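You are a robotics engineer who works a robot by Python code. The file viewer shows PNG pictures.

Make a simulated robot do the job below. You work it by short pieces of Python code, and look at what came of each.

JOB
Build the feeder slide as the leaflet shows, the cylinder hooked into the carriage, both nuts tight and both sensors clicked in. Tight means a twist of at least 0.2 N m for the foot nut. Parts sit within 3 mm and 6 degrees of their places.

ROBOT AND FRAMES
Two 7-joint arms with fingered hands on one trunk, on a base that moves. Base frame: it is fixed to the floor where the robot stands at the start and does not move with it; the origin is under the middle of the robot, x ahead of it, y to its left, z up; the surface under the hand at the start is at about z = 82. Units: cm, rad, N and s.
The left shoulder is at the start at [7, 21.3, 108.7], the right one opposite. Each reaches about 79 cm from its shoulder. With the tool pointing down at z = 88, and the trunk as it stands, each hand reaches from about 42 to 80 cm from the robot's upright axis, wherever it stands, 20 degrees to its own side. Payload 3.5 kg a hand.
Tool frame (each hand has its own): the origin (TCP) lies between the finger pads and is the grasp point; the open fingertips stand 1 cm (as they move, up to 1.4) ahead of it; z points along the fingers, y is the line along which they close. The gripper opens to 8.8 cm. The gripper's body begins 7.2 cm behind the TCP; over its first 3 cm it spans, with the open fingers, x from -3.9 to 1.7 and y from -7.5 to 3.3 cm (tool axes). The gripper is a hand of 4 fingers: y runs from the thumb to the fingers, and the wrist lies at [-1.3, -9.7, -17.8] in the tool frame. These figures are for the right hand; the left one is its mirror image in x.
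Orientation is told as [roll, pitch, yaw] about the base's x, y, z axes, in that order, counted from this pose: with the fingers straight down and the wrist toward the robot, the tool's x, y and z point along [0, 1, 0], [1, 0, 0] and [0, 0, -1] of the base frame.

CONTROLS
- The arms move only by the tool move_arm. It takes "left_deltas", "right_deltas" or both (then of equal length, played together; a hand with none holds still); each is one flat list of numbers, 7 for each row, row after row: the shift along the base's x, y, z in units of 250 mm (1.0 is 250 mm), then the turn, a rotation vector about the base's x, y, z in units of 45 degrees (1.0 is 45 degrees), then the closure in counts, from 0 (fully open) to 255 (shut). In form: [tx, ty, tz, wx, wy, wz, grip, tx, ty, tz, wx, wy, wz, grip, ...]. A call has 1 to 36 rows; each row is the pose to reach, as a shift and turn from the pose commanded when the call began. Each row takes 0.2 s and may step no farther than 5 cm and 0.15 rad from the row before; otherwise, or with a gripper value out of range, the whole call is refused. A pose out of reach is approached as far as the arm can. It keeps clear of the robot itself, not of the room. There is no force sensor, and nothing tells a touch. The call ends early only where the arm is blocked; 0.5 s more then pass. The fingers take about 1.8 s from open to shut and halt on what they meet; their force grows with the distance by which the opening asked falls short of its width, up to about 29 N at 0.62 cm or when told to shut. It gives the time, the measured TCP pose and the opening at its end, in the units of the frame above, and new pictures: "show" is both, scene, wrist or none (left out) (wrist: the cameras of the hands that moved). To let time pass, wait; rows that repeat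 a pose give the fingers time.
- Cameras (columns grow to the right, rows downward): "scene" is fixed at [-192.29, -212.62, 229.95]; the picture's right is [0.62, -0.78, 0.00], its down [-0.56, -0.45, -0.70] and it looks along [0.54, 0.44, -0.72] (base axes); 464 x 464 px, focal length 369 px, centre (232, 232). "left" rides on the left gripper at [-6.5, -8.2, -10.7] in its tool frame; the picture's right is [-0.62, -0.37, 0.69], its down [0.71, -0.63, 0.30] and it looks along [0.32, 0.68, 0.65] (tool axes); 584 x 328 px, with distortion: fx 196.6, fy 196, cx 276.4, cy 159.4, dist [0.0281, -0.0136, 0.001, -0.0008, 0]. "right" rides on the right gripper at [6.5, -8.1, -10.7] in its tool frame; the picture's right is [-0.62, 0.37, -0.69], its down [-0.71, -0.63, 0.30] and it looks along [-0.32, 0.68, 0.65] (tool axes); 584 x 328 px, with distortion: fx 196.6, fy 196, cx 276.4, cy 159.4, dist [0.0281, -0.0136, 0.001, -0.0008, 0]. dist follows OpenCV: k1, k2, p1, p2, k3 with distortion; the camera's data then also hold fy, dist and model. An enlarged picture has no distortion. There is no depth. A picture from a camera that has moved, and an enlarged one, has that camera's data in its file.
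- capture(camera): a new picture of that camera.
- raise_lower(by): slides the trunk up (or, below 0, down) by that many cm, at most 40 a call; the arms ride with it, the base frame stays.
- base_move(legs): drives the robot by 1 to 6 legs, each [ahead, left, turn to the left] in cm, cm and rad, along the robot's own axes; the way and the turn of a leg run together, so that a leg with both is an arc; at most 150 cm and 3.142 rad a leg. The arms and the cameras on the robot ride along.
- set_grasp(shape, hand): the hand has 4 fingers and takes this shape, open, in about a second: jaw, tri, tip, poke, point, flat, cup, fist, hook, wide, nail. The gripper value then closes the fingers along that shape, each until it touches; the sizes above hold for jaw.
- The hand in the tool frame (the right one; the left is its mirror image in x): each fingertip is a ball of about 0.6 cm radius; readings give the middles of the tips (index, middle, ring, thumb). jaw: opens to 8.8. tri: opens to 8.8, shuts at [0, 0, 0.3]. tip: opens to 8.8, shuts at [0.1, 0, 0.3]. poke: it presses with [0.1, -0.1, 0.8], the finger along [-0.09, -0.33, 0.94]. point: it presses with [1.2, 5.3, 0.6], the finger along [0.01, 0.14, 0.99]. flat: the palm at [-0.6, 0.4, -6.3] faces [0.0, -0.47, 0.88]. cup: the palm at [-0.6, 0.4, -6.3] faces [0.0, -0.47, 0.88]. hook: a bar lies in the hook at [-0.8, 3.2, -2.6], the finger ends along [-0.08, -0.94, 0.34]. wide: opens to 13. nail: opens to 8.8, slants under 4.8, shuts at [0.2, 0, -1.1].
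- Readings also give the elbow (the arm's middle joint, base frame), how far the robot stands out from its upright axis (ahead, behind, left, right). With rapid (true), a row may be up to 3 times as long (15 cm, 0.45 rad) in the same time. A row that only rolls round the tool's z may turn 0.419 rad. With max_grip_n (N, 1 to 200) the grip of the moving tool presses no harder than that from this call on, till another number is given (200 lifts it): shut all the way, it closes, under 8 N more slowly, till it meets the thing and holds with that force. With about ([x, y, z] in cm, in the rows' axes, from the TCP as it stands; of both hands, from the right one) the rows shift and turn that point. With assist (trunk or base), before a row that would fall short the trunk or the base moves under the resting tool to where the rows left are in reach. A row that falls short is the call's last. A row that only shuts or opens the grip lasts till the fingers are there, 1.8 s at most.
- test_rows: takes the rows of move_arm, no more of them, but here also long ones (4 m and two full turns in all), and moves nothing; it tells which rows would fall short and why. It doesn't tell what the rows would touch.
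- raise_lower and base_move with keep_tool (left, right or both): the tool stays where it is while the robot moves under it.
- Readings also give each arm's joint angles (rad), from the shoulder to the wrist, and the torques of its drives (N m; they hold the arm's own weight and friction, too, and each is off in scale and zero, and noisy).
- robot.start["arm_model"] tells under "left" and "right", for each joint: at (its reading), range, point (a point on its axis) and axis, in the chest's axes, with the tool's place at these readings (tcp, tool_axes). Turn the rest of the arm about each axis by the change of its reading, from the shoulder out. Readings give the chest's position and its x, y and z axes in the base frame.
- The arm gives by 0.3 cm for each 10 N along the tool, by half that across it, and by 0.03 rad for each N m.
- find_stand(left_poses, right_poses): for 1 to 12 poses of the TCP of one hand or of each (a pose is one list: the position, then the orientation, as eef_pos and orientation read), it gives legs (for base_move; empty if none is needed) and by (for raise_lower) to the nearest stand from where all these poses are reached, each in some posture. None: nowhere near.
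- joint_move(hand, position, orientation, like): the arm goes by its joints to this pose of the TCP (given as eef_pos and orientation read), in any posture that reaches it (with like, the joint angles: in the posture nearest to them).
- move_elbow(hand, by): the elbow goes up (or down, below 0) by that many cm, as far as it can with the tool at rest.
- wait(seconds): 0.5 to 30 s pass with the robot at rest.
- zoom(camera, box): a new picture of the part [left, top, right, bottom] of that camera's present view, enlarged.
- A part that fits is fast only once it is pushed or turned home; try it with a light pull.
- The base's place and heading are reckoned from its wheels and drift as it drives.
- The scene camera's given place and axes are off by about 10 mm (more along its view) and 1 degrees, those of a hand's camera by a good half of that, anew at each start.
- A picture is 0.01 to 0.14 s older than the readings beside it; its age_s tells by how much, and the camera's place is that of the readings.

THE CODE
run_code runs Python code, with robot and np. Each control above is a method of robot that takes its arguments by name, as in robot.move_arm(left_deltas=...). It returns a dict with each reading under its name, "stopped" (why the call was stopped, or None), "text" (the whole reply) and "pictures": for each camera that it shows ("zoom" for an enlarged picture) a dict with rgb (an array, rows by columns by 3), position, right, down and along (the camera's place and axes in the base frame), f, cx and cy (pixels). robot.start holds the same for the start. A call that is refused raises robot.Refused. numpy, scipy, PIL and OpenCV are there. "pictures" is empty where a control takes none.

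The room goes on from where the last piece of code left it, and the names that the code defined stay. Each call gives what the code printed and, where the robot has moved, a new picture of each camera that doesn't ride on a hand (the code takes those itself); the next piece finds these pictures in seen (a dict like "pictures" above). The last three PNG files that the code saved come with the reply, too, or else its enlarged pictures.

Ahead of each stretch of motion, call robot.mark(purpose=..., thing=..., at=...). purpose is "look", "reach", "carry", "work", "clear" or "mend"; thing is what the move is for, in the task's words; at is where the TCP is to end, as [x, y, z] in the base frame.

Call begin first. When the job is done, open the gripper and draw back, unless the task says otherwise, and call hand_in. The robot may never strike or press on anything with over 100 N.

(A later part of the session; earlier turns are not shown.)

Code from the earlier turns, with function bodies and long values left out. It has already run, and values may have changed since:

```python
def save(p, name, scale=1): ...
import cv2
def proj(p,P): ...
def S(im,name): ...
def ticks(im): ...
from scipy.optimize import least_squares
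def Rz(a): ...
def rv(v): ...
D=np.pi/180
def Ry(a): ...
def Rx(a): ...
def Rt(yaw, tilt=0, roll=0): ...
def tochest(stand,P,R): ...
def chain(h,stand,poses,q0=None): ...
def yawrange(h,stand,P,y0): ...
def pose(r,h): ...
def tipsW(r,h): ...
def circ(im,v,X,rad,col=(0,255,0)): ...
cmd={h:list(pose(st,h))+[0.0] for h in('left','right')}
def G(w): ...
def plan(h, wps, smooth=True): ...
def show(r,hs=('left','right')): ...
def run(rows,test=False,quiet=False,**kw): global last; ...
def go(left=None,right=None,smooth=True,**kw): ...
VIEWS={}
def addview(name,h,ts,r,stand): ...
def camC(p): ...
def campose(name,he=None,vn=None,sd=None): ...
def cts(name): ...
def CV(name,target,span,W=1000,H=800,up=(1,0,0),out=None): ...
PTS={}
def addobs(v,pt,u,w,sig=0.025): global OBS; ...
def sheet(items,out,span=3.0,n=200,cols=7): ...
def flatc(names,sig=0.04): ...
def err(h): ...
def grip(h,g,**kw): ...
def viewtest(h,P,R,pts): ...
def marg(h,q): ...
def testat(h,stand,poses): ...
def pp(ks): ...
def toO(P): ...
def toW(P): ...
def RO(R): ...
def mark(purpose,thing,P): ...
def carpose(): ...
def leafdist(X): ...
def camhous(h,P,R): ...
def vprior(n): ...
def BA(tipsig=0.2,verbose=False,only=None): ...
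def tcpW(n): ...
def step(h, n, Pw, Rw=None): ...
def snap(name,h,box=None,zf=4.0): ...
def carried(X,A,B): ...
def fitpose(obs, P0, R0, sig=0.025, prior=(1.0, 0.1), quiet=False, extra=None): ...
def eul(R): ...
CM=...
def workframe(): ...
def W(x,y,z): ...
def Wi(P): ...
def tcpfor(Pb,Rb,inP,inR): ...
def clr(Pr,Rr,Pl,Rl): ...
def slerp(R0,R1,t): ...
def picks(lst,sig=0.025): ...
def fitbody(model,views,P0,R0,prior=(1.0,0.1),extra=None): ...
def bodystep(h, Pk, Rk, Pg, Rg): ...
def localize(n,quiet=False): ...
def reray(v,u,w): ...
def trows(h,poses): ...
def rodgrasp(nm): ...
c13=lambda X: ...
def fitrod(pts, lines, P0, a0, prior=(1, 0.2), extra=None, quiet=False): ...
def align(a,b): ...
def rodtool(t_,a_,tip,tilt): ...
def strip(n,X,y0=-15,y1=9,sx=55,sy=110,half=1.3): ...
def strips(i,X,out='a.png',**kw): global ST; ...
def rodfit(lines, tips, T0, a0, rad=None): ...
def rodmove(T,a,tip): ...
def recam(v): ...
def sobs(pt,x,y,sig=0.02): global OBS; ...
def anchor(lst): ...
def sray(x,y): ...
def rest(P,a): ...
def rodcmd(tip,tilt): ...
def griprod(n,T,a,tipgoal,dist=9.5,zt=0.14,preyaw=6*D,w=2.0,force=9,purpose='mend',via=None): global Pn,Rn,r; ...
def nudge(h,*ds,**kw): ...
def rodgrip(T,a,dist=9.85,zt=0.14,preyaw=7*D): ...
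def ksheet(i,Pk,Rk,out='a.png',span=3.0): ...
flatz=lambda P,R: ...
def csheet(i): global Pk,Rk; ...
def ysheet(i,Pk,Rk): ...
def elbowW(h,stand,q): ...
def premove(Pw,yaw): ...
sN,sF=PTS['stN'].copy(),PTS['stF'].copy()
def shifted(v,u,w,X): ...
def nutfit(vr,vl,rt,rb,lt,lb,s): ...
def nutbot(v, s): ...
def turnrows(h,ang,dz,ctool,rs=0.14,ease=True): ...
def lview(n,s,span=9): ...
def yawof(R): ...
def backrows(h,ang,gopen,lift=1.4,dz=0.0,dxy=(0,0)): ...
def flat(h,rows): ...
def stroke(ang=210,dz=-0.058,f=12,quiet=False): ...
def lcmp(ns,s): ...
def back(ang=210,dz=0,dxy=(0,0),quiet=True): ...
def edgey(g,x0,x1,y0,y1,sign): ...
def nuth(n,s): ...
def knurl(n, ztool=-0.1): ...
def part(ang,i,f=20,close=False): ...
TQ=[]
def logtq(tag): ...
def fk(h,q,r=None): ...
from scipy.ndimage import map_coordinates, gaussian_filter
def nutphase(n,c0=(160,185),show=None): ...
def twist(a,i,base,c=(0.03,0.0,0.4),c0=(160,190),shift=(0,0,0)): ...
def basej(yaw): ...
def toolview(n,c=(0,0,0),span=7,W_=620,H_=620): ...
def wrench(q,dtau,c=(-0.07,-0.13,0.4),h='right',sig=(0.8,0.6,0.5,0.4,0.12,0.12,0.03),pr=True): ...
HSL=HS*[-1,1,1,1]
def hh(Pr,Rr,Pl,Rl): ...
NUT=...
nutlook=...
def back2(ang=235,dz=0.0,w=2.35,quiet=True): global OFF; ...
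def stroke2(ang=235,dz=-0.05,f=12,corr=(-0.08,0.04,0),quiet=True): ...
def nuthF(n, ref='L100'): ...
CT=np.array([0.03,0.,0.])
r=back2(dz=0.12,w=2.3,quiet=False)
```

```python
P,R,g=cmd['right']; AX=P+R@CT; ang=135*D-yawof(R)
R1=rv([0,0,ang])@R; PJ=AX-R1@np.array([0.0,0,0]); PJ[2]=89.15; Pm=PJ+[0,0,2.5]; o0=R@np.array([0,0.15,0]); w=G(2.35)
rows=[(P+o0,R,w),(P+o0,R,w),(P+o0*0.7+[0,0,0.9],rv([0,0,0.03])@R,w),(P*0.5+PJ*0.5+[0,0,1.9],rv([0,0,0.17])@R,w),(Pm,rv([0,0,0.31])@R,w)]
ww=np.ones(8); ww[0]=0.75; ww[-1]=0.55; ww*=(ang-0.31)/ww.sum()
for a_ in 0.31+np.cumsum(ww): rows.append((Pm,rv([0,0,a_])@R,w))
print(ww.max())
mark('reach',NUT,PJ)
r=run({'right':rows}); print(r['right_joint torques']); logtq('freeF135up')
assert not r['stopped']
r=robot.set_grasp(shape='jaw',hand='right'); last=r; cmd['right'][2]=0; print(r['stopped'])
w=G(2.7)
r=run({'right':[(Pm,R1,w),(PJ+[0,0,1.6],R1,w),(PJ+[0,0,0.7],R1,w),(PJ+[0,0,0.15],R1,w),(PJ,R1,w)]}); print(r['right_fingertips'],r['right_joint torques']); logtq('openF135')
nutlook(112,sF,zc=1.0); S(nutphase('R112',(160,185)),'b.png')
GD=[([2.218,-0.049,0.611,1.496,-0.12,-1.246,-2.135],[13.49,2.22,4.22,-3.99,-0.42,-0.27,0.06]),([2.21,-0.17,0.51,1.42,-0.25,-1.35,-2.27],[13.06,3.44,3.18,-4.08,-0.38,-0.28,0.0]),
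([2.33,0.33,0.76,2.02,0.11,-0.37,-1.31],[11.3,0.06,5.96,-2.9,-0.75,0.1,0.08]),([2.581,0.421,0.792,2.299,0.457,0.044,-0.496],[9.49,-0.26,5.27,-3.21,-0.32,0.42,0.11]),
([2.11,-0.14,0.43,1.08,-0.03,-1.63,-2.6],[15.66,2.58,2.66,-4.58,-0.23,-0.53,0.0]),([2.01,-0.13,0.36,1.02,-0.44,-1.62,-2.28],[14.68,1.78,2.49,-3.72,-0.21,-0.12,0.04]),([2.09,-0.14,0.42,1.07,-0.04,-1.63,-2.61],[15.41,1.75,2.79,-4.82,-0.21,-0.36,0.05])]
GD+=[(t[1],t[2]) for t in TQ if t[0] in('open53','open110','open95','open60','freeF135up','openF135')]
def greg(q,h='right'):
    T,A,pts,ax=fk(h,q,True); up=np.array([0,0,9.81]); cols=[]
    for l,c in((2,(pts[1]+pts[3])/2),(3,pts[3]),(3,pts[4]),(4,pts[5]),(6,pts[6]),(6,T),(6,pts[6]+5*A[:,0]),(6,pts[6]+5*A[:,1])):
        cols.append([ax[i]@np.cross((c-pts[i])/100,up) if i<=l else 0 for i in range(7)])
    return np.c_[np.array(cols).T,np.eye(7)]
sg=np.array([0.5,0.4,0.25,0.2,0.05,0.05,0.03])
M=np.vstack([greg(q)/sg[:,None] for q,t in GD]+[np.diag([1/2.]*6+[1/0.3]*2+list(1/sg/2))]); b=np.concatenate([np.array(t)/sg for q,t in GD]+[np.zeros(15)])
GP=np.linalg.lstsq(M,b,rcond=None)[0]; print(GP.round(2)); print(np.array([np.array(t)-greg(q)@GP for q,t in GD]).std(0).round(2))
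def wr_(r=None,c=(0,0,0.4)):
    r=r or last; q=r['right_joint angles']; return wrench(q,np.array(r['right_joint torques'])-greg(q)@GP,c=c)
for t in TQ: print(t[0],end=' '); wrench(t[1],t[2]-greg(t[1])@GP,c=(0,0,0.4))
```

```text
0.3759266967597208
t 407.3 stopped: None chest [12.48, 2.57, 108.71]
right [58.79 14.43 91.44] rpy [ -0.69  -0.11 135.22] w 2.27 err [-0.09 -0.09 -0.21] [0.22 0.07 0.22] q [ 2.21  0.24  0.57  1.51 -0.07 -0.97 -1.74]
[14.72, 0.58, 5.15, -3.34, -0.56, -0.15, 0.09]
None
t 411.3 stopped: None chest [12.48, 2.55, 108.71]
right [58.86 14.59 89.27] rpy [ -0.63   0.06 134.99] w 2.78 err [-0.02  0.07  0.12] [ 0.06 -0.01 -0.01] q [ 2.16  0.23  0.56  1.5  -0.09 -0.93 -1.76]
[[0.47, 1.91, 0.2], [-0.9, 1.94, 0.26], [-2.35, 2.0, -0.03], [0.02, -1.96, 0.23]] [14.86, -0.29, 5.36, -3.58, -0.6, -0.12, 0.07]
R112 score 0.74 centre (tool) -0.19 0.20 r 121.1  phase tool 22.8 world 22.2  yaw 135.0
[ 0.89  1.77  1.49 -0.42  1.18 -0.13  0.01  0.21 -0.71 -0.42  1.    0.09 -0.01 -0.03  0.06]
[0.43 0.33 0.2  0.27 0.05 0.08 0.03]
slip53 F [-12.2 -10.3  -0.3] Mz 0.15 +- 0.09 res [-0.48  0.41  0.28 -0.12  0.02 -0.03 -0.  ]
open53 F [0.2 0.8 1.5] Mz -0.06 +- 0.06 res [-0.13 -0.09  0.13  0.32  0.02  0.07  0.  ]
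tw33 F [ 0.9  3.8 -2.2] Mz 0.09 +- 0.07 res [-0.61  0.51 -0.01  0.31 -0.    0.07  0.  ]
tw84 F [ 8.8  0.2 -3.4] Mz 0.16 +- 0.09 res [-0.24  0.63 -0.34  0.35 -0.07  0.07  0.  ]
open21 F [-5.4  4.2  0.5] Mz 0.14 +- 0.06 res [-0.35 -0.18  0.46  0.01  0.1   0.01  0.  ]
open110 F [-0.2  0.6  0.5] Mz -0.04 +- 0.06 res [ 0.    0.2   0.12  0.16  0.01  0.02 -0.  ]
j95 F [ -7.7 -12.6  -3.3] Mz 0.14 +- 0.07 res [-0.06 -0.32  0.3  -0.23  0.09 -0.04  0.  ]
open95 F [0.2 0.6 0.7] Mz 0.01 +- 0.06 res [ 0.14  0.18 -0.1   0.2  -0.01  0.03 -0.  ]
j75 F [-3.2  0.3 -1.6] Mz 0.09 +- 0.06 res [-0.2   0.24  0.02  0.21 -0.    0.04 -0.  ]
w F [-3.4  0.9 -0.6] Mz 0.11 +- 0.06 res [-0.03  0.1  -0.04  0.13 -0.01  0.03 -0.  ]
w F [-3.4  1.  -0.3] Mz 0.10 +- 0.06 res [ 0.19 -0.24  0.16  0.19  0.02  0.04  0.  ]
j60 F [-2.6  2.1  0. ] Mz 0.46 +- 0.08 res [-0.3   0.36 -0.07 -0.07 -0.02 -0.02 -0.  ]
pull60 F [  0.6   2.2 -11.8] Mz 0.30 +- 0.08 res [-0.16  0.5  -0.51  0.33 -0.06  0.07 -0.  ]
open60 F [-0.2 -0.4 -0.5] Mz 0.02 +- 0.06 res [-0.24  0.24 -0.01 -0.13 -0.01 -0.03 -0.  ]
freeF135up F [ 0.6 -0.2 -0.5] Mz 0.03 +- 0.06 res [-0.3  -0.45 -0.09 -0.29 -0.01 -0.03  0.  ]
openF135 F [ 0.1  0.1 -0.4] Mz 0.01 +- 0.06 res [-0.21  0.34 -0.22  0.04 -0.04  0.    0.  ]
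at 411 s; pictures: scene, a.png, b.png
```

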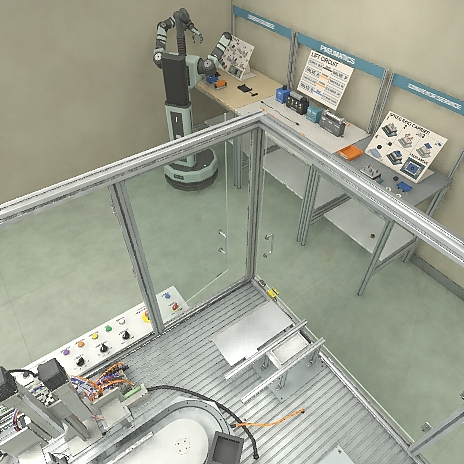

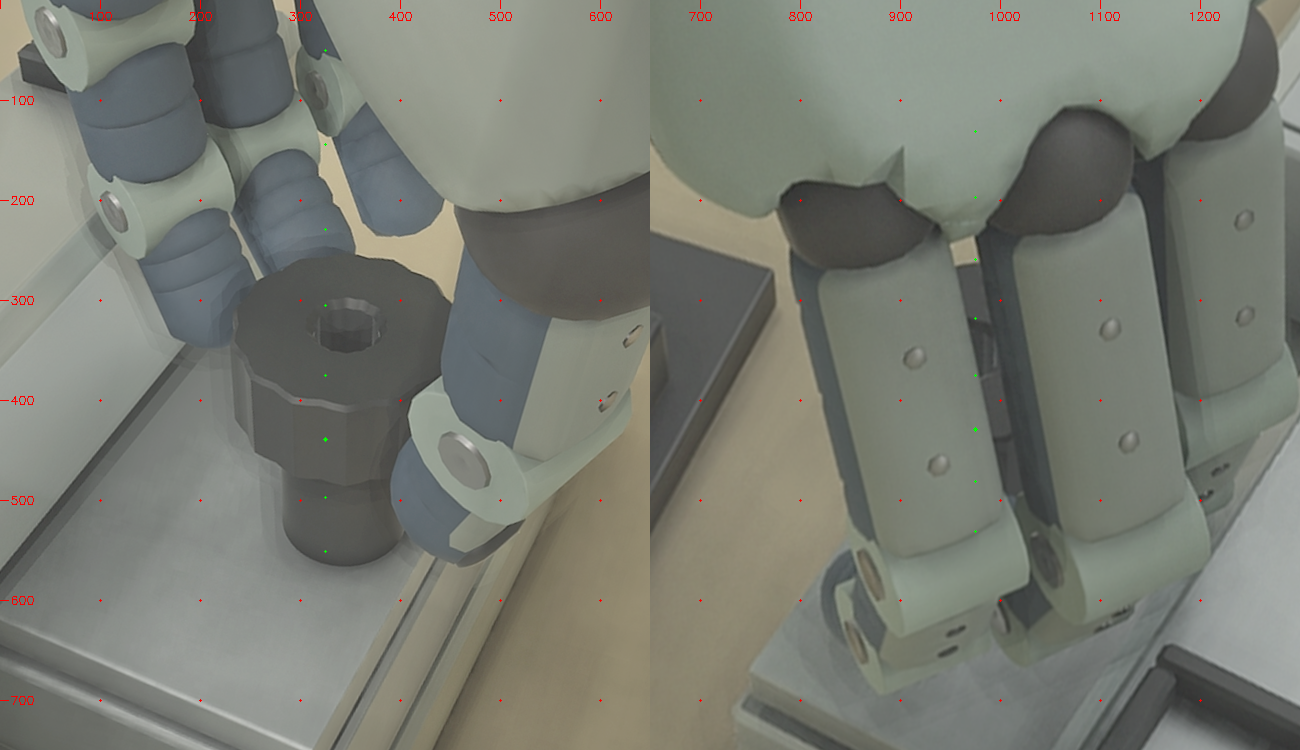

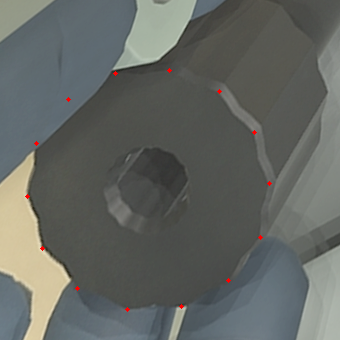

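```python
P,R,g=cmd['right']; P1=P+R@np.array([-0.1,0.08,0]); CT=np.array([0.,0,0]); IM=[]
def tw(a,i,piv=(0,0,0),dz=None,pre=None,c0=(165,188),**kw):
    c_=cmd['right']
    if pre: cmd['right']=list(pre[-1])
    rows=turnrows('right',-a*D,-0.1*a/360 if dz is None else dz,piv,rs=0.1); cmd['right']=c_
    mark('work',NUT,rows[-1][0])
    r=run({'right':(pre or [])+rows},**kw); print(r['right_fingertips'],r['right_joint torques']); logtq('F%d'%i)
    snap('R%d'%i,'right',[130,80,400,328],6); x=wr_(); IM.append(nutphase('R%d'%i,c0)); S(np.hstack(IM[-4:]),'b.png'); return x
x=tw(35,113,pre=[(P1,R,g),(P1,R,255),(P1,R,255)],max_grip_n=20)
```

```text
t 414.4 stopped: None chest [12.52, 2.52, 108.67]
right [59.02 14.56 89.15] rpy [ -0.34  -0.4  100.32] w 1.53 err [ 0.12 -0.08  0.01] [0.44 0.32 0.33] q [ 2.24  0.37  0.63  1.79  0.08 -0.43 -1.36]
[[0.58, 1.45, 0.28], [-0.96, 1.09, 0.3], [-2.32, 0.86, 0.12], [-0.11, -1.59, 0.2]] [12.57, -0.82, 6.41, -1.17, -0.83, -0.53, 0.19]
F [ 3.5 -0.1 -0.1] Mz 0.05 +- 0.07 res [-0.01 -0.33 -0.37 -0.36 -0.03 -0.05  0.  ]
R113 score 0.73 centre (tool) 0.03 0.06 r 126.4  phase tool 18.9 world 17.1  yaw 100.3
at 414 s; pictures: scene, b.png
```

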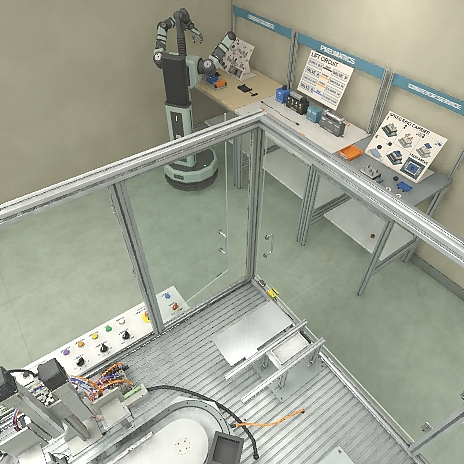

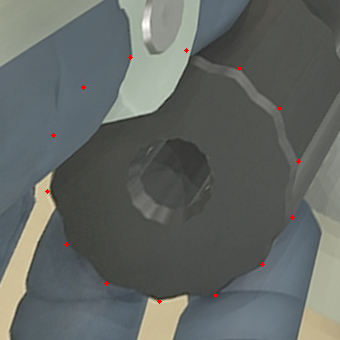

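```python
x=tw(20,114,c0=(170,182))
```

```text
t 415.8 stopped: None chest [12.28, 2.47, 108.75]
right [59.02 14.51 89.15] rpy [-0.46 -0.34 79.98] w 1.49 err [ 0.12 -0.13  0.01] [ 0.45  0.05 -0.01] q [ 2.29  0.38  0.65  1.94  0.18 -0.13 -1.06]
[[0.58, 1.45, 0.28], [-0.96, 1.09, 0.3], [-2.32, 0.86, 0.12], [-0.11, -1.59, 0.2]] [11.73, -1.37, 6.97, -0.48, -1.12, -0.68, 0.26]
F [ 5.1 -1.1 -0.7] Mz 0.08 +- 0.07 res [-0.02 -0.01 -0.41 -0.27 -0.05 -0.06  0.  ]
R114 score 0.76 centre (tool) 0.05 0.07 r 125.5  phase tool 18.2 world 23.2  yaw 80.0
at 416 s; pictures: scene, b.png
```

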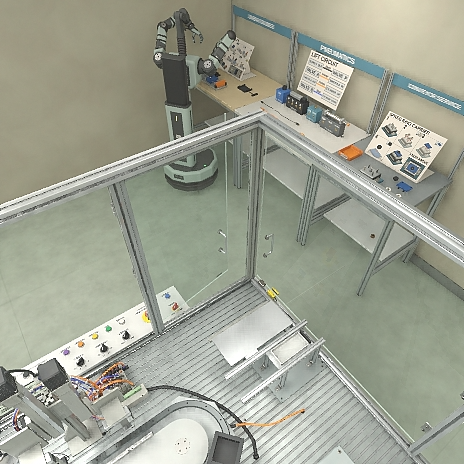

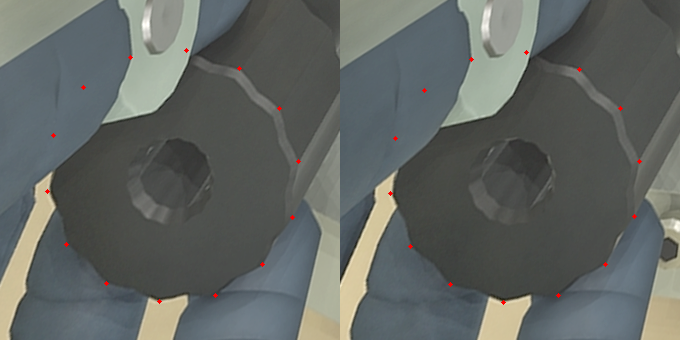

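```python
x=tw(20,115,c0=(172,180))
```

```text
t 417.3 stopped: None chest [12.27, 2.47, 108.75]
right [59.   14.41 89.12] rpy [-0.23 -0.29 59.99] w 1.54 err [ 0.1  -0.23 -0.01] [ 0.5   0.12 -0.01] q [ 2.33  0.32  0.68  2.03  0.34  0.1  -0.68]
[[0.58, 1.45, 0.28], [-0.96, 1.09, 0.3], [-2.32, 0.86, 0.12], [0.02, -1.54, 0.25]] [12.34, -0.97, 7.08, -1.89, -1.23, 0.12, 0.28]
F [ 3.4 -0.  -1.4] Mz 0.15 +- 0.07 res [-0.32  0.49 -0.33 -0.37 -0.06 -0.07 -0.  ]
R115 score 0.72 centre (tool) 0.07 0.09 r 125.7  phase tool 17.7 world 3.8  yaw 60.1
at 417 s; pictures: scene, b.png
```

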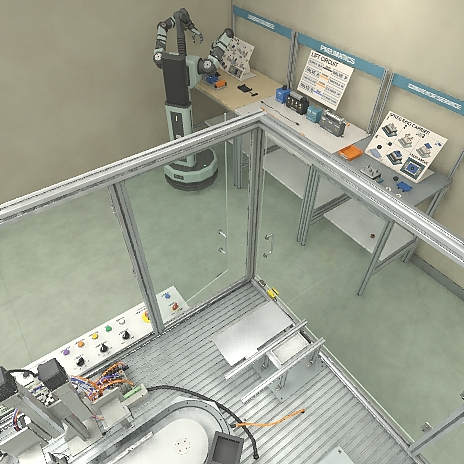

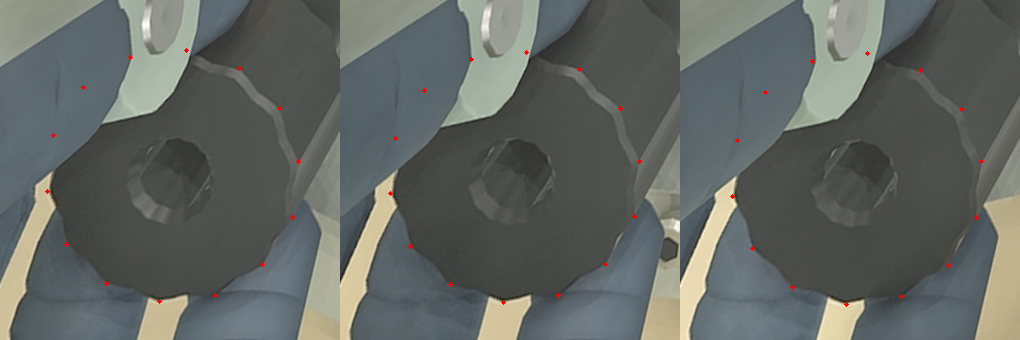

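```python
x=tw(15,116,c0=(172,180),dz=0)
```

```text
t 418.6 stopped: None chest [12.32, 2.62, 108.84]
right [58.77 14.6  89.2 ] rpy [-0.29 -0.34 45.44] w 1.56 err [-0.13 -0.04  0.07] [ 0.51 -0.1   0.44] q [ 2.35  0.24  0.74  2.07  0.51  0.21 -0.33]
[[0.38, 1.39, 0.31], [-1.0, 1.19, 0.33], [-2.32, 0.86, 0.12], [0.14, -1.62, 0.17]] [11.75, 0.27, 6.05, -3.04, -0.59, 0.15, 0.2]
F [ 1.6 -1.1 -1.6] Mz 0.12 +- 0.07 res [ 0.09  0.35 -0.27  0.38 -0.03  0.08 -0.  ]
R116 score 0.67 centre (tool) -0.11 0.09 r 124.9  phase tool 10.3 world 22.4  yaw 45.5
at 419 s; pictures: scene, b.png
```

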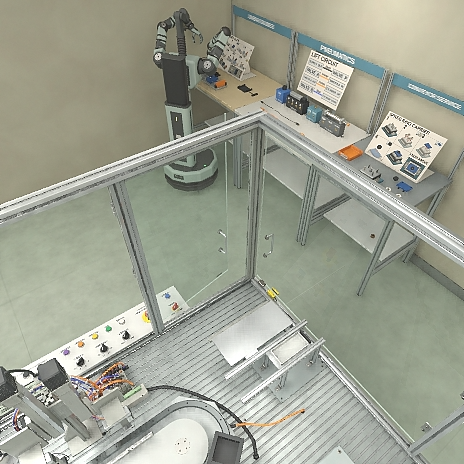

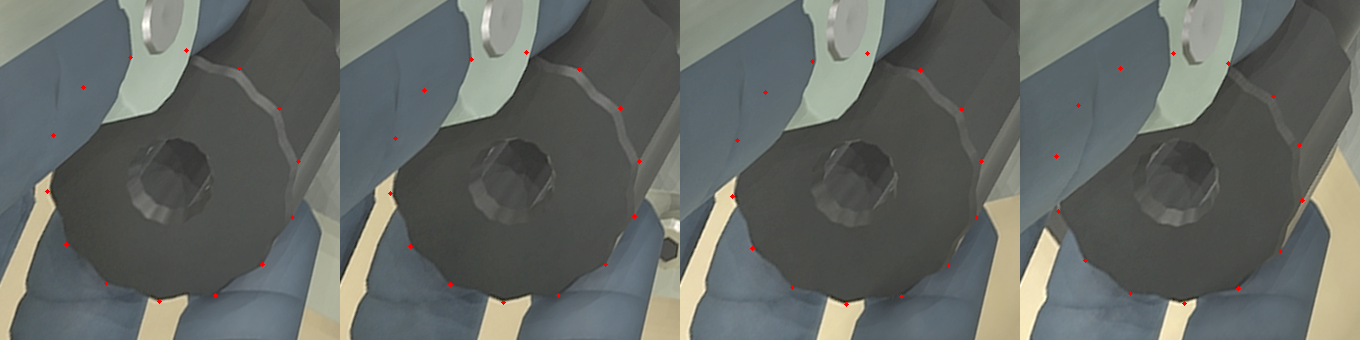

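```python
x=tw(15,117,piv=(-0.05,-0.9,0),c0=(172,180),dz=0)
```

```text
t 419.8 stopped: None chest [12.29, 2.65, 108.86]
right [58.8  14.65 89.04] rpy [-0.29 -0.17 30.48] w 1.53 err [-0.25  0.18 -0.09] [ 0.39 -0.08  0.48] q [2.36 0.12 0.78 2.06 0.68 0.22 0.04]
[[0.52, 1.27, 0.33], [-1.01, 1.35, 0.33], [-2.32, 0.86, 0.12], [-0.03, -1.66, 0.2]] [12.08, 2.43, 3.06, -3.81, 1.13, 0.44, 0.12]
F [-3.6 -0.  -1.5] Mz 0.22 +- 0.07 res [-0.05  0.22 -0.04  0.32 -0.01  0.05  0.  ]
R117 score 0.64 centre (tool) -0.17 0.05 r 125.5  phase tool 5.3 world 12.4  yaw 30.5
at 420 s; pictures: scene, b.png
```

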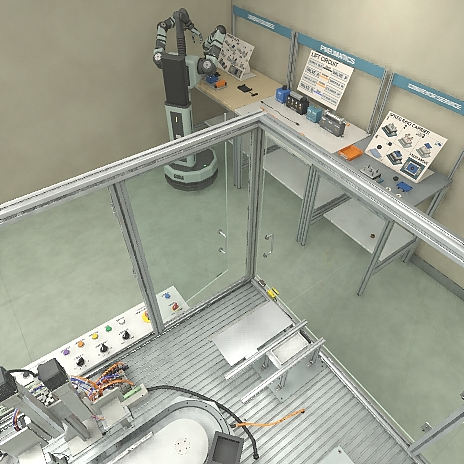

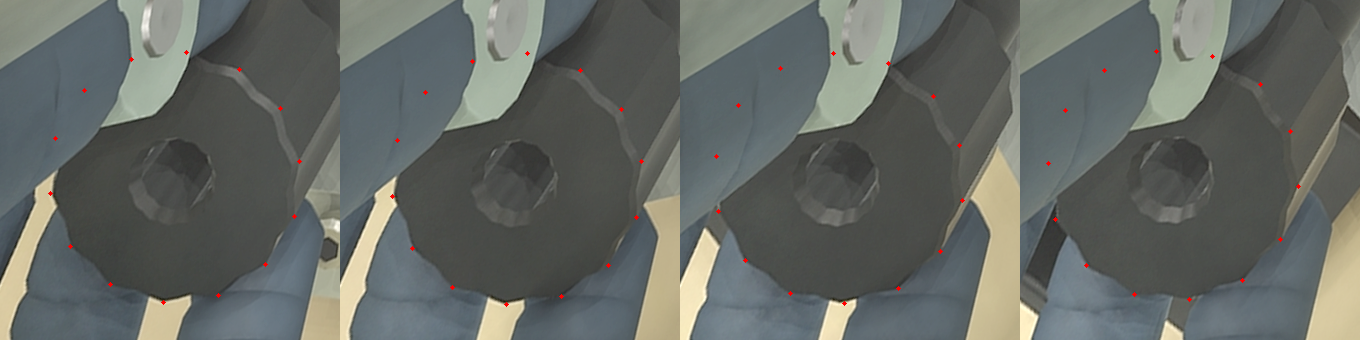

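```python
x=tw(14,118,piv=(-0.05,-0.9,0),c0=(165,180),dz=0)
```

```text
t 421.2 stopped: None chest [12.27, 2.71, 108.97]
right [58.84 14.69 89.05] rpy [ 0.   -0.52 16.73] w 1.54 err [-0.31  0.42 -0.08] [ 0.73 -0.42  0.73] q [2.37 0.01 0.81 2.03 0.84 0.17 0.35]
[[0.52, 1.27, 0.33], [-1.01, 1.35, 0.33], [-2.32, 0.86, 0.12], [-0.18, -1.6, 0.21]] [11.73, 3.51, 1.07, -3.21, 2.23, 0.02, 0.11]
F [-6.4  0.9 -0.9] Mz 0.32 +- 0.07 res [-0.14  0.47  0.03  0.26 -0.02  0.06  0.  ]
R118 score 0.59 centre (tool) -0.21 0.04 r 125.0  phase tool 23.7 world 5.9  yaw 16.8
at 421 s; pictures: scene, b.png
```

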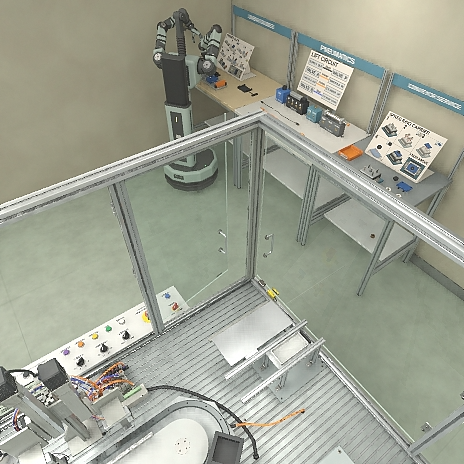

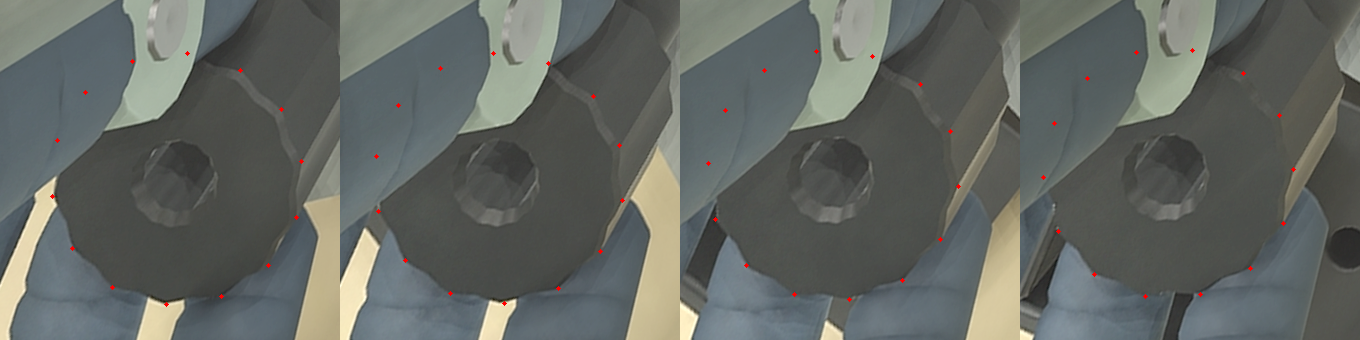

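```python
x=tw(8,119,piv=(-0.05,-0.9,0),c0=(155,180),dz=0)
```

```text
t 422.3 stopped: None chest [12.23, 2.69, 108.78]
right [58.97 14.29 89.14] rpy [-0.34  0.    8.42] w 1.53 err [-0.21  0.14  0.01] [ 0.25 -0.05  0.42] q [ 2.36 -0.04  0.83  1.99  0.92  0.1   0.5 ]
[[0.37, 1.39, 0.28], [-0.95, 0.97, 0.21], [-2.32, 0.86, 0.12], [0.06, -1.73, 0.22]] [11.05, 3.47, 1.87, -3.4, 1.7, 0.12, 0.11]
F [-3.8  2.   0.3] Mz 0.22 +- 0.07 res [ 0.13  0.47 -0.13  0.35 -0.05  0.05  0.  ]
R119 score 0.48 centre (tool) 0.13 0.01 r 123.1  phase tool 0.2 world 21.2  yaw 8.5
at 422 s; pictures: scene, b.png
```

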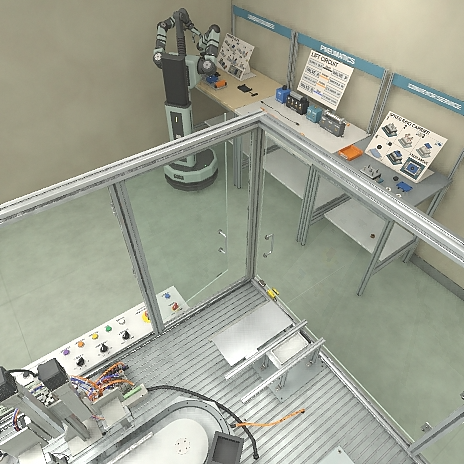

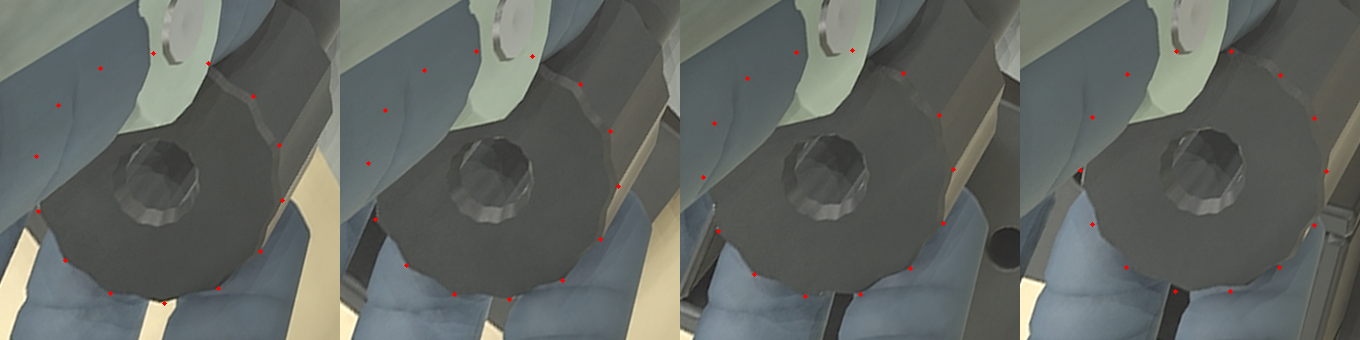

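```python
def nutphase2(n,c0,zt=-0.1,rr=(118,121,124),win=4):
    im=knurl(n,zt); im=np.clip((im.astype(float)-40)*1.8,0,255).astype(np.uint8); g=gaussian_filter(im.astype(float).mean(2),1.0); gx=np.gradient(g,axis=1); gy=np.gradient(g,axis=0)
    k=np.arange(28); t=np.linspace(0.1,0.9,5)
    def outline(x):
        a=x[3]+k*np.pi/14; r_=np.where(k%2==0,1,0.955)*x[2]; V=np.c_[x[0]+r_*np.cos(a),x[1]+r_*np.sin(a)]; V2=np.roll(V,-1,0)
        p=V[:,None]*(1-t[None,:,None])+V2[:,None]*t[None,:,None]; e=V2-V; nn=np.c_[e[:,1],-e[:,0]]/np.linalg.norm(e,axis=1)[:,None]
        return p.reshape(-1,2),np.repeat(nn,len(t),0),V
    def sc(x):
        p,nn,_=outline(x); d=map_coordinates(gx,[p[:,1],p[:,0]],order=1)*nn[:,0]+map_coordinates(gy,[p[:,1],p[:,0]],order=1)*nn[:,1]
        return -np.mean(np.tanh(np.abs(d)/3.5))
    best=sorted([(sc([c0[0]+dx,c0[1]+dy,r_,ph*D]),[c0[0]+dx,c0[1]+dy,r_,ph*D]) for dx in range(-win,win+1) for dy in range(-win,win+1) for r_ in rr for ph in np.arange(0,25.7,1.0)],key=lambda b:b[0])
    s_,x=best[0]; P,R=tcpW(n); d=R@[np.cos(x[3]),np.sin(x[3]),0]
    print(n,round(-s_,2),x[:3],'tool %.1f world %.1f'%(x[3]/D,np.arctan2(d[1],d[0])/D%(360/14)))
    for v in outline(x)[2][::2]: cv2.circle(im,(int(round(v[0])),int(round(v[1]))),1,(255,0,0),-1)
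    return cv2.resize(im,(510,510),interpolation=cv2.INTER_CUBIC)
S(np.hstack([nutphase2('R117',(154,178)),nutphase2('R118',(148,175)),nutphase2('R119',(182,171))]),'b.png')
```

```text
R117 0.65 [154, 176, 124] tool 4.0 world 13.6
R118 0.62 [149, 173, 124] tool 24.0 world 5.6
R119 0.62 [183, 171, 121] tool 19.0 world 2.4
at 422 s; pictures: b.png
```

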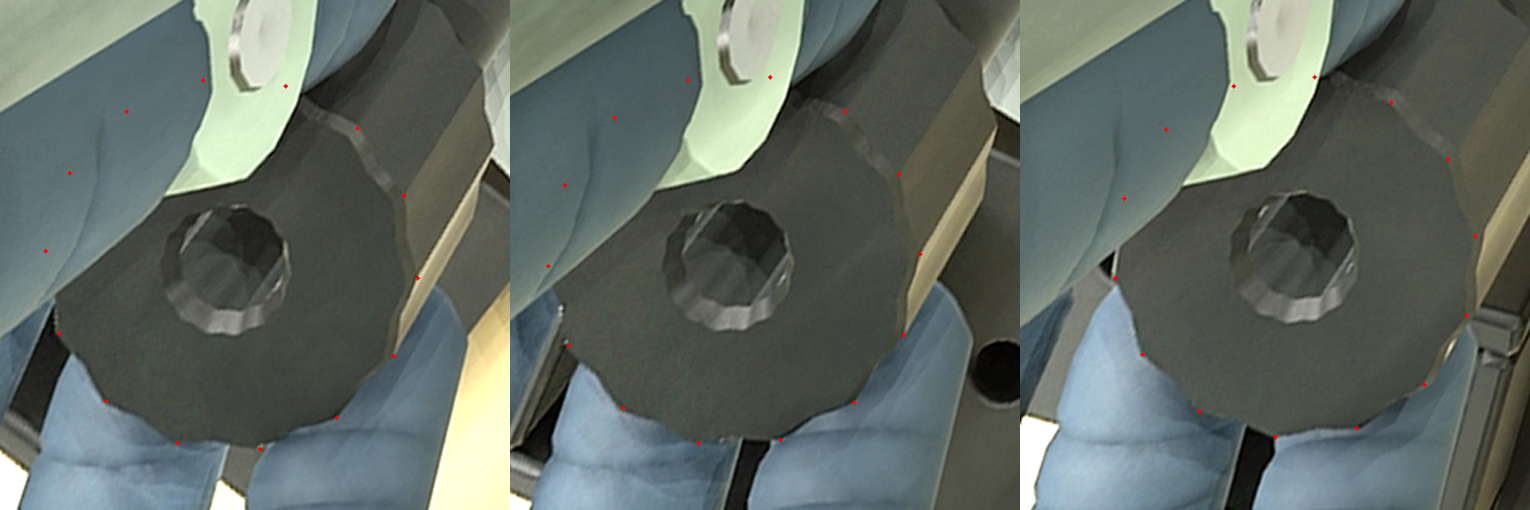

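```python
nc=(PTS['nsB']+PTS['nsS'])/2
snap('L120','left',[280,60,480,260],6)
ims=[]
for n in('L120','L95','R95','L58'):
    v=CV(n,nc+[0,0,0.3],11,600,600,up=(0,0,1)); ims.append(np.clip((v['rgb']/255.)**0.55*300-30,0,255).astype(np.uint8))
S(ticks(np.vstack([np.hstack(ims[:2]),np.hstack(ims[2:])])),'a.png')
c=[]
for n,V in VIEWS.items():
    try:
        v=CV(n,nc,8,30,30); o,_=campose(n)
        if (v['rgb'].sum(2)>0).mean()>0.95 and np.linalg.norm(o-nc)<40: c.append((n,round(np.linalg.norm(o-nc))))
    except Exception as e: pass
print(c)
```

```text
[('R9', 33), ('R10', 31), ('R49', 31), ('L49', 34), ('R50', 31), ('L50', 34), ('L51', 28), ('L52', 28), ('L53', 27), ('L54', 27), ('L55', 37), ('L58', 38), ('R66', 32), ('R68', 31), ('R69', 31), ('R70', 31), ('R71', 31), ('R72', 31), ('R75', 32), ('R76', 31), ('R79', 32), ('R81', 32), ('R82', 31), ('R83', 32), ('R84', 32), ('R85', 32), ('R86', 33), ('R91', 31), ('R92', 31), ('R93', 31), ('R94', 33), ('R95', 34), ('R101', 24), ('R103', 23), ('R105', 23), ('R107', 23), ('R109', 23), ('R111', 23), ('R113', 22), ('R114', 23), ('R115', 24), ('R116', 25), ('R117', 25), ('R118', 25), ('R119', 25)]
at 422 s; pictures: a.png
```

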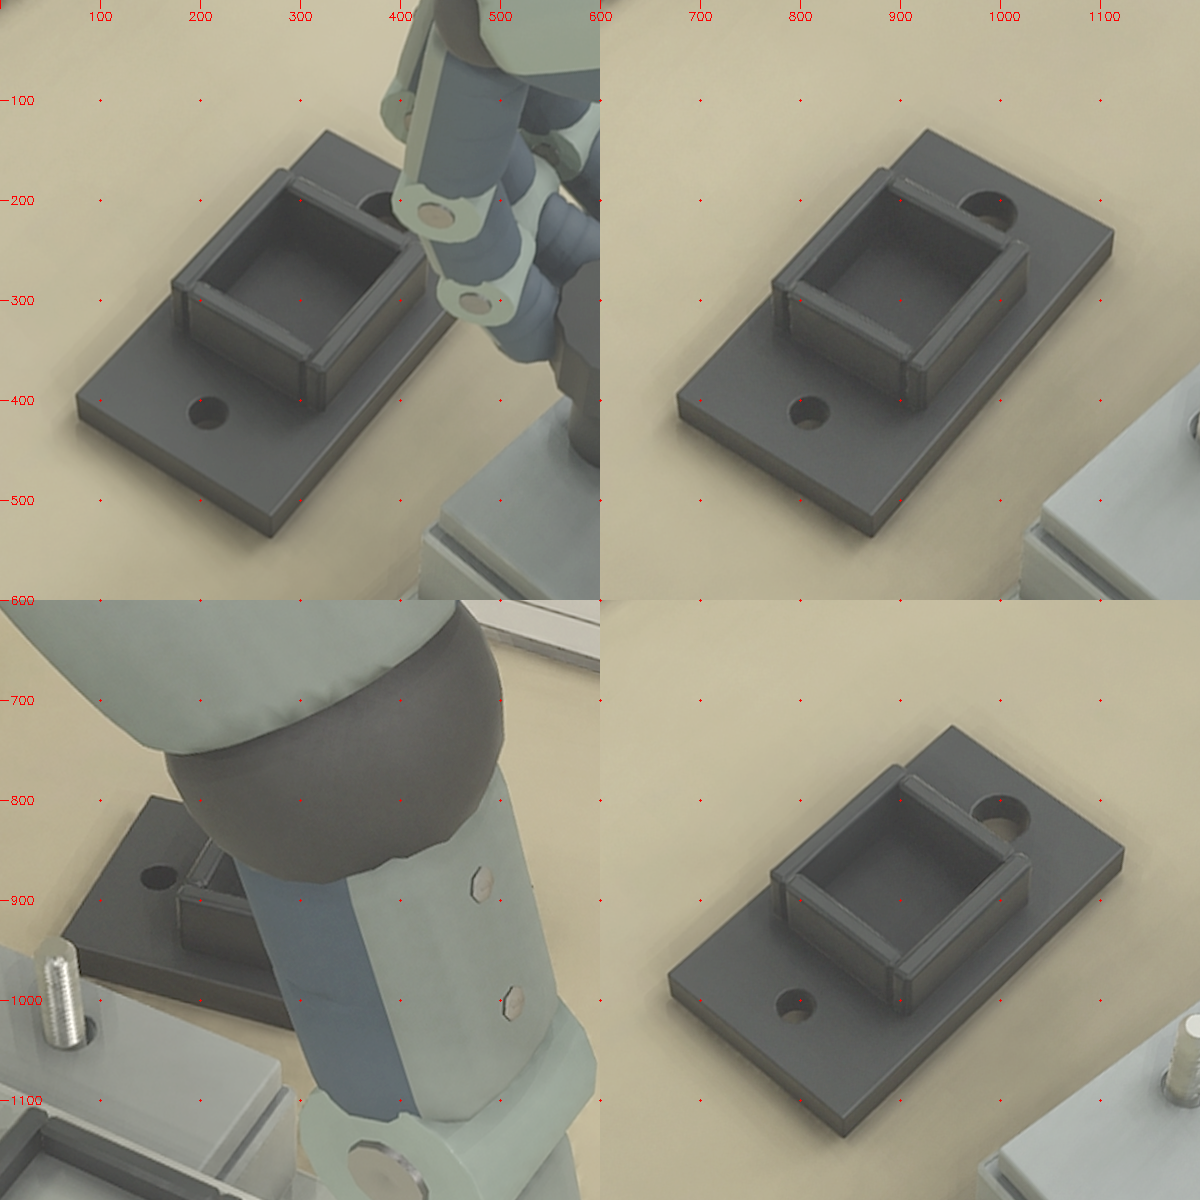

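```python
print(CM)
vv={n:CV(n,nc+[0,0,0.3],11,600,600,up=(0,0,1)) for n in('L95','R95','L58')}
NO=[('L95','A',77,391),('L95','B',273,513),('L95','C',514,231),('L95','D',326,129),('L95','S',210,412),('L95','G',388,213),('L95','Bb',273,538),('L95','pB',322,366),('L95','pBb',322,410),('L95','pA',172,285),('L95','pC',428,246),('L95','pD',286,167),
('L58','A',68,375),('L58','B',244,515),('L58','C',524,247),('L58','D',352,125),('L58','S',196,405),('L58','G',400,218),('L58','Bb',244,538),('L58','pB',307,378),('L58','pA',171,273),('L58','pC',429,259),('L58','pD',298,164),
('R95','A',152,197),('R95','B',62,336),('R95','S',160,277),('R95','pB',178,292),('R95','pBb',181,346)]
def nmodel(d):
    L_,Wd,hs,pl,pw,ph,th=d  # x: big->small hole, y: to its left, z=0 plate top
    return dict(A=(L_/2,-Wd/2,0),B=(L_/2,Wd/2,0),C=(-L_/2,Wd/2,0),D=(-L_/2,-Wd/2,0),S=(hs/2,0,0),G=(-hs/2,0,0),Bb=(L_/2,Wd/2,-th),Ab=(L_/2,-Wd/2,-th),Cb=(-L_/2,Wd/2,-th),Db=(-L_/2,-Wd/2,-th),pA=(pl/2,-pw/2,ph),pB=(pl/2,pw/2,ph),pC=(-pl/2,pw/2,ph),pD=(-pl/2,-pw/2,ph),pBb=(pl/2,pw/2,0))
def res(x):
    m=nmodel(x[4:11]); out=[]
    for n,k,u,w in NO:
        X=x[:3]+Rz(x[3])@np.array(m[k])+(x[11:14] if n=='L58' else 0); uv,z=proj(vv[n],X); out+=list((uv-[u,w])*z/vv[n]['f']/(0.04 if k[0]=='p' else 0.02))
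    return np.array(out+list(x[11:14]/0.1))
s_=least_squares(res,np.r_[nc,83*D,7.9,4.4,5.62,3.4,3.4,1.2,0.7,0,0,0]); print(s_.cost,s_.x[:3],s_.x[3]/D,s_.x[4:]); NX=s_.x.copy(); NM=nmodel(NX[4:11])
```

```text
{'c1': (-3.28, 4.18, 0), 'c2': (-3.28, -4.18, 0), 'c3': (3.28, -4.18, 0), 'c4': (3.28, 4.18, 0), 'b1': (-3.28, 4.18, -3.16), 'b2': (-3.28, -4.18, -3.16), 'b4': (3.28, 4.18, -3.16), 'b3': (3.28, -4.18, -3.16), 'chL': (-3.28, 2.605, -1.58), 'chR': (-3.28, -2.605, -1.58), 'pinB': (-0.97, 2.81, 1.17), 'pinS': (-0.97, -2.81, 1.17)}
23.440209265571966 [65.95 12.51 82.72] 83.0837817117597 [ 7.69  4.3   5.58  3.33  3.21  1.36  0.84 -0.01  0.02  0.04]
at 422 s; pictures: none, as the robot has not moved
```

```python
def planeview(nl,nr,x0=0.0,ext=(-8,6,-9,2),sc=55):
    P,R=tcpW(nr); v=CV(nl,P+R@[0,-1,-3],22,1100,1100,up=(0,0,1))
    Y,Z=np.meshgrid(np.arange(ext[0],ext[1],1/sc),np.arange(ext[2],ext[3],1/sc)); pts=P+x0*R[:,0]+Y[...,None]*R[:,1]+Z[...,None]*R[:,2]
    d=pts-np.array(v['position']); z=d@np.array(v['along']); mx=v['cx']+v['f']*(d@np.array(v['right']))/z; my=v['cy']+v['f']*(d@np.array(v['down']))/z
    im=cv2.remap(v['rgb'],mx.astype(np.float32),my.astype(np.float32),cv2.INTER_LINEAR).copy()
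    for y in range(ext[0],ext[1]+1):
        for z_ in range(ext[2],ext[3]+1): cv2.circle(im,(int((y-ext[0])*sc),int((z_-ext[2])*sc)),3 if (y==0 or z_==0) else 1,(255,0,0),-1)
    return im
snap('R120','right',[130,80,400,328],6); snap('L121','left',[280,0,560,240],5)
S(np.hstack([planeview('L76','R76'),planeview('L86','R86')]),'a.png')
S(planeview('L121','R120'),'b.png')
```

```text
at 422 s; pictures: a.png, b.png
```

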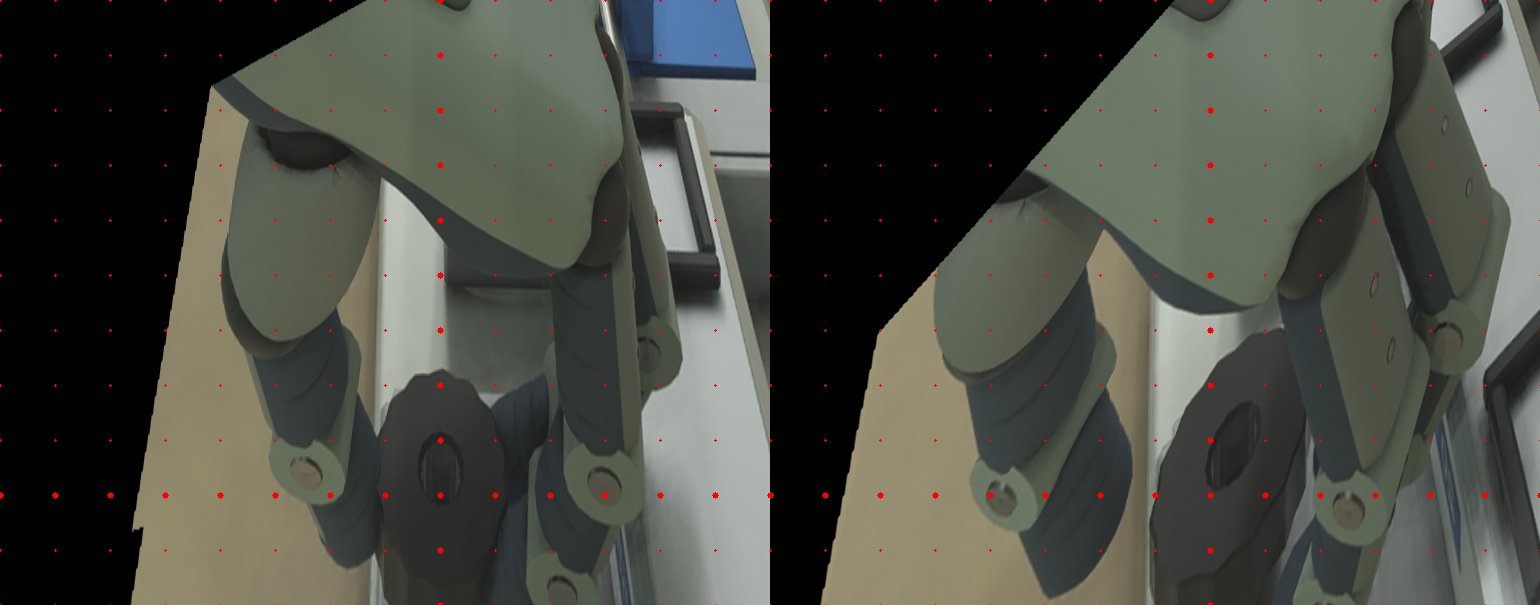

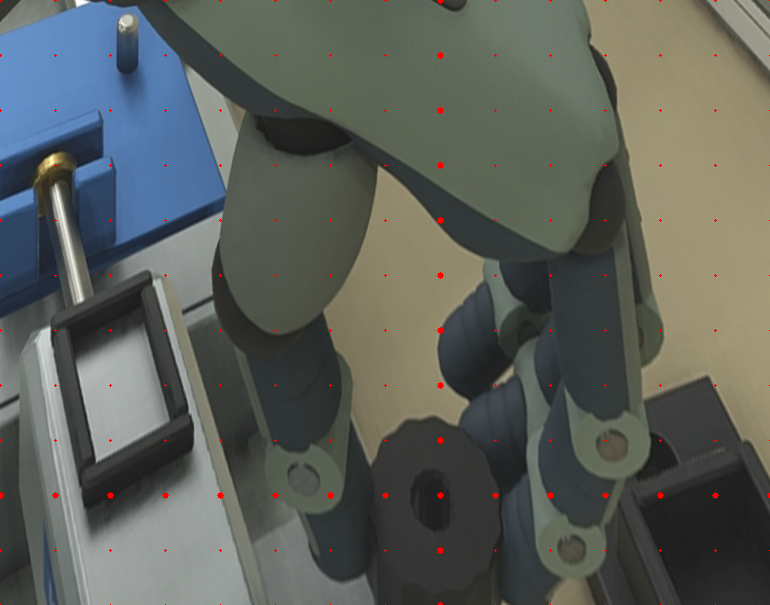

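```python
NP0=NX[:3].copy(); NR0=Rz(NX[3])
P0,R0,_=cmd['right']; o0=R0@np.array([0,0.15,0])
Po=toO(W(8,-4,9)); Ro=RO(Rt(90*D))
wr=[(P0+o0+[0,0,1.6],None,G(2.6),0.8),(P0+[0,-3,6],Rt(18*D),G(3),2.4),(Po,Ro,G(3),3.0)]
Rgl=Rt(NX[3]-np.pi/2); Pgl=NP0+[0,0,1.07]
Pl=toO(Pgl)+[0.1,0.03,-0.1]
rr=plan('right',wr); rl=plan('left',[(Pl+[0,3,10],RO(Rt(-12*D)),G(5.5),2.2),(Pl+[0.5,0,5.0],RO(Rgl),G(4.7),1.4)])
hold=[(cmd['left'][0],cmd['left'][1],0)]*4; rl=hold+rl
n=max(len(rr),len(rl)); rr2=rr+[rr[-1]]*(n-len(rr)); rl2=rl+[rl[-1]]*(n-len(rl))
print(n,min(hh(a[0],a[1],b[0],b[1]) for a,b in zip(rr2,rl2)), 'wall',max(Wi(toW(p+R_@[1.3,-9.7,-17.8]))[1] for p,R_,g in rl),'leaf',min(min(leafdist(toW(p)+R_@s_[:3])-s_[3] for s_ in HSL) for p,R_,g in rl))
t=run({'left':rl,'right':rr},test=True)
st3=(12.75,2.6,0.331,108.75); q=np.array(last['left_joint angles'])
for q_,e_ in chain('left',st3,[(toW(p),R_) for p,R_,g in rl[4::3]]+[(Pgl,Rgl)],q0=q): print(elbowW('left',st3,q_).round(1),round(e_,3),end='; ')
```

```text
20 11.3 wall 47.845151379261466 leaf 8.33056712196184
20 rows; every row is in reach
left fingertips at the last pose, as now bent (base frame): [[68.7, 11.7, 88.3], [68.9, 13.2, 88.3], [69.0, 14.6, 88.6], [63.1, 12.9, 88.4]]
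right fingertips at the last pose, as now bent (base frame): [[53.9, -10.8, 95.3], [55.3, -11.1, 95.4], [56.6, -11.3, 95.5], [54.3, -13.9, 95.4]]
[-28.5  40.2  37.9] 0.0; [-28.3  41.5  35.8] 0.0; [-25.8  40.6  34.3] 0.0; [-22.1  37.7  32.9] 0.0; [-20.2  36.1  31.4] 0.0; [-19.1  35.   30.3] 0.0; [-18.6  35.4  27.5] 0.0;
at 422 s; pictures: scene
```

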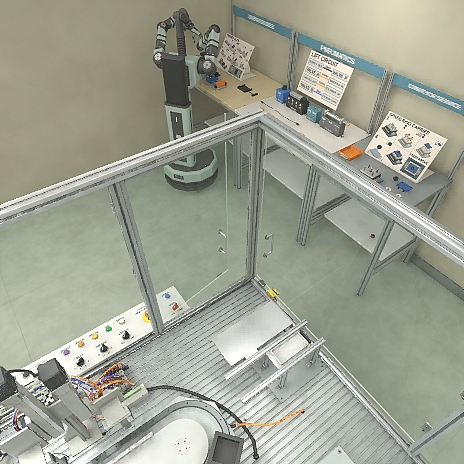

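```python
mark('clear',NUT,Po)
r=run({'right':[(P0+o0,R0,G(2.5)),(P0+o0,R0,G(2.5))]},quiet=True); wr_()
snap('R121','right',[130,80,400,328],6)
r=robot.set_grasp(shape='tri',hand='left'); last=r; cmd['left'][2]=0
rr=plan('right',wr); rl=[(cmd['left'][0],cmd['left'][1],0)]*4+plan('left',[(Pl+[0,3,10],RO(Rt(-12*D)),G(5.5),2.2),(Pl+[0.5,0,5.0],RO(Rgl),G(4.7),1.4)])
mark('reach','nest plate',Pl)
r=run({'left':rl,'right':rr}); print(r['left_fingertips'],r['left_elbow'],r['right_elbow'])
snap('L122','left',[150,40,500,328],6); p=snap('R122','right',[0,0,584,328],3); save(p,'b.png',1.5)
def drawm(v,model,P,R,im=None,col=(255,0,0),gam=0.55):
    if im is None: im=np.clip((v['rgb']/255.)**gam*300-30,0,255).astype(np.uint8).copy()
    for k,m in model.items():
        uv,_=proj(v,P+R@np.array(m,float)); cv2.circle(im,(int(round(uv[0])),int(round(uv[1]))),2,col,-1)
    return im
v122=CV('L122',NP0+[0,0,0.3],11,800,800,up=(0,0,1)); S(ticks(np.hstack([drawm(v122,NM,NP0,NR0),cv2.resize(nutphase2('R121',(178,172),win=8),(800,800))])),'a.png')
```

```text
F [-0.2  1.4  0.4] Mz -0.00 +- 0.06 res [ 0.07  0.37 -0.08  0.08 -0.02  0.01 -0.  ]
t 429.1 stopped: None chest [12.3, 2.41, 108.86]
left [66.07 12.53 88.64] rpy [ 0.17 -0.06 -7.16] w 4.71 err [-0.06  0.01 -0.05] [ 0.16 -0.08 -0.25] q [ 1.91  0.06  1.24  1.49  0.93  0.19 -0.57]
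right [ 54.41 -12.22  95.56] rpy [ 0.06 -0.23 90.01] w 3.04 err [-0.04 -0.08 -0.06] [0.23 0.06 0.01] q [ 2.77  1.46  0.76  2.2   1.17 -0.59 -1.87]
[[-0.71, 2.94, 0.32], [0.64, 2.88, 0.4], [2.14, -0.6, -4.7], [0.07, -3.0, 0.34]] [38.8, 32.93, 117.89] [38.66, -41.65, 112.67]
R121 0.45 [185, 177, 121] tool 17.0 world 4.1
at 429 s; pictures: scene, b.png, a.png
```

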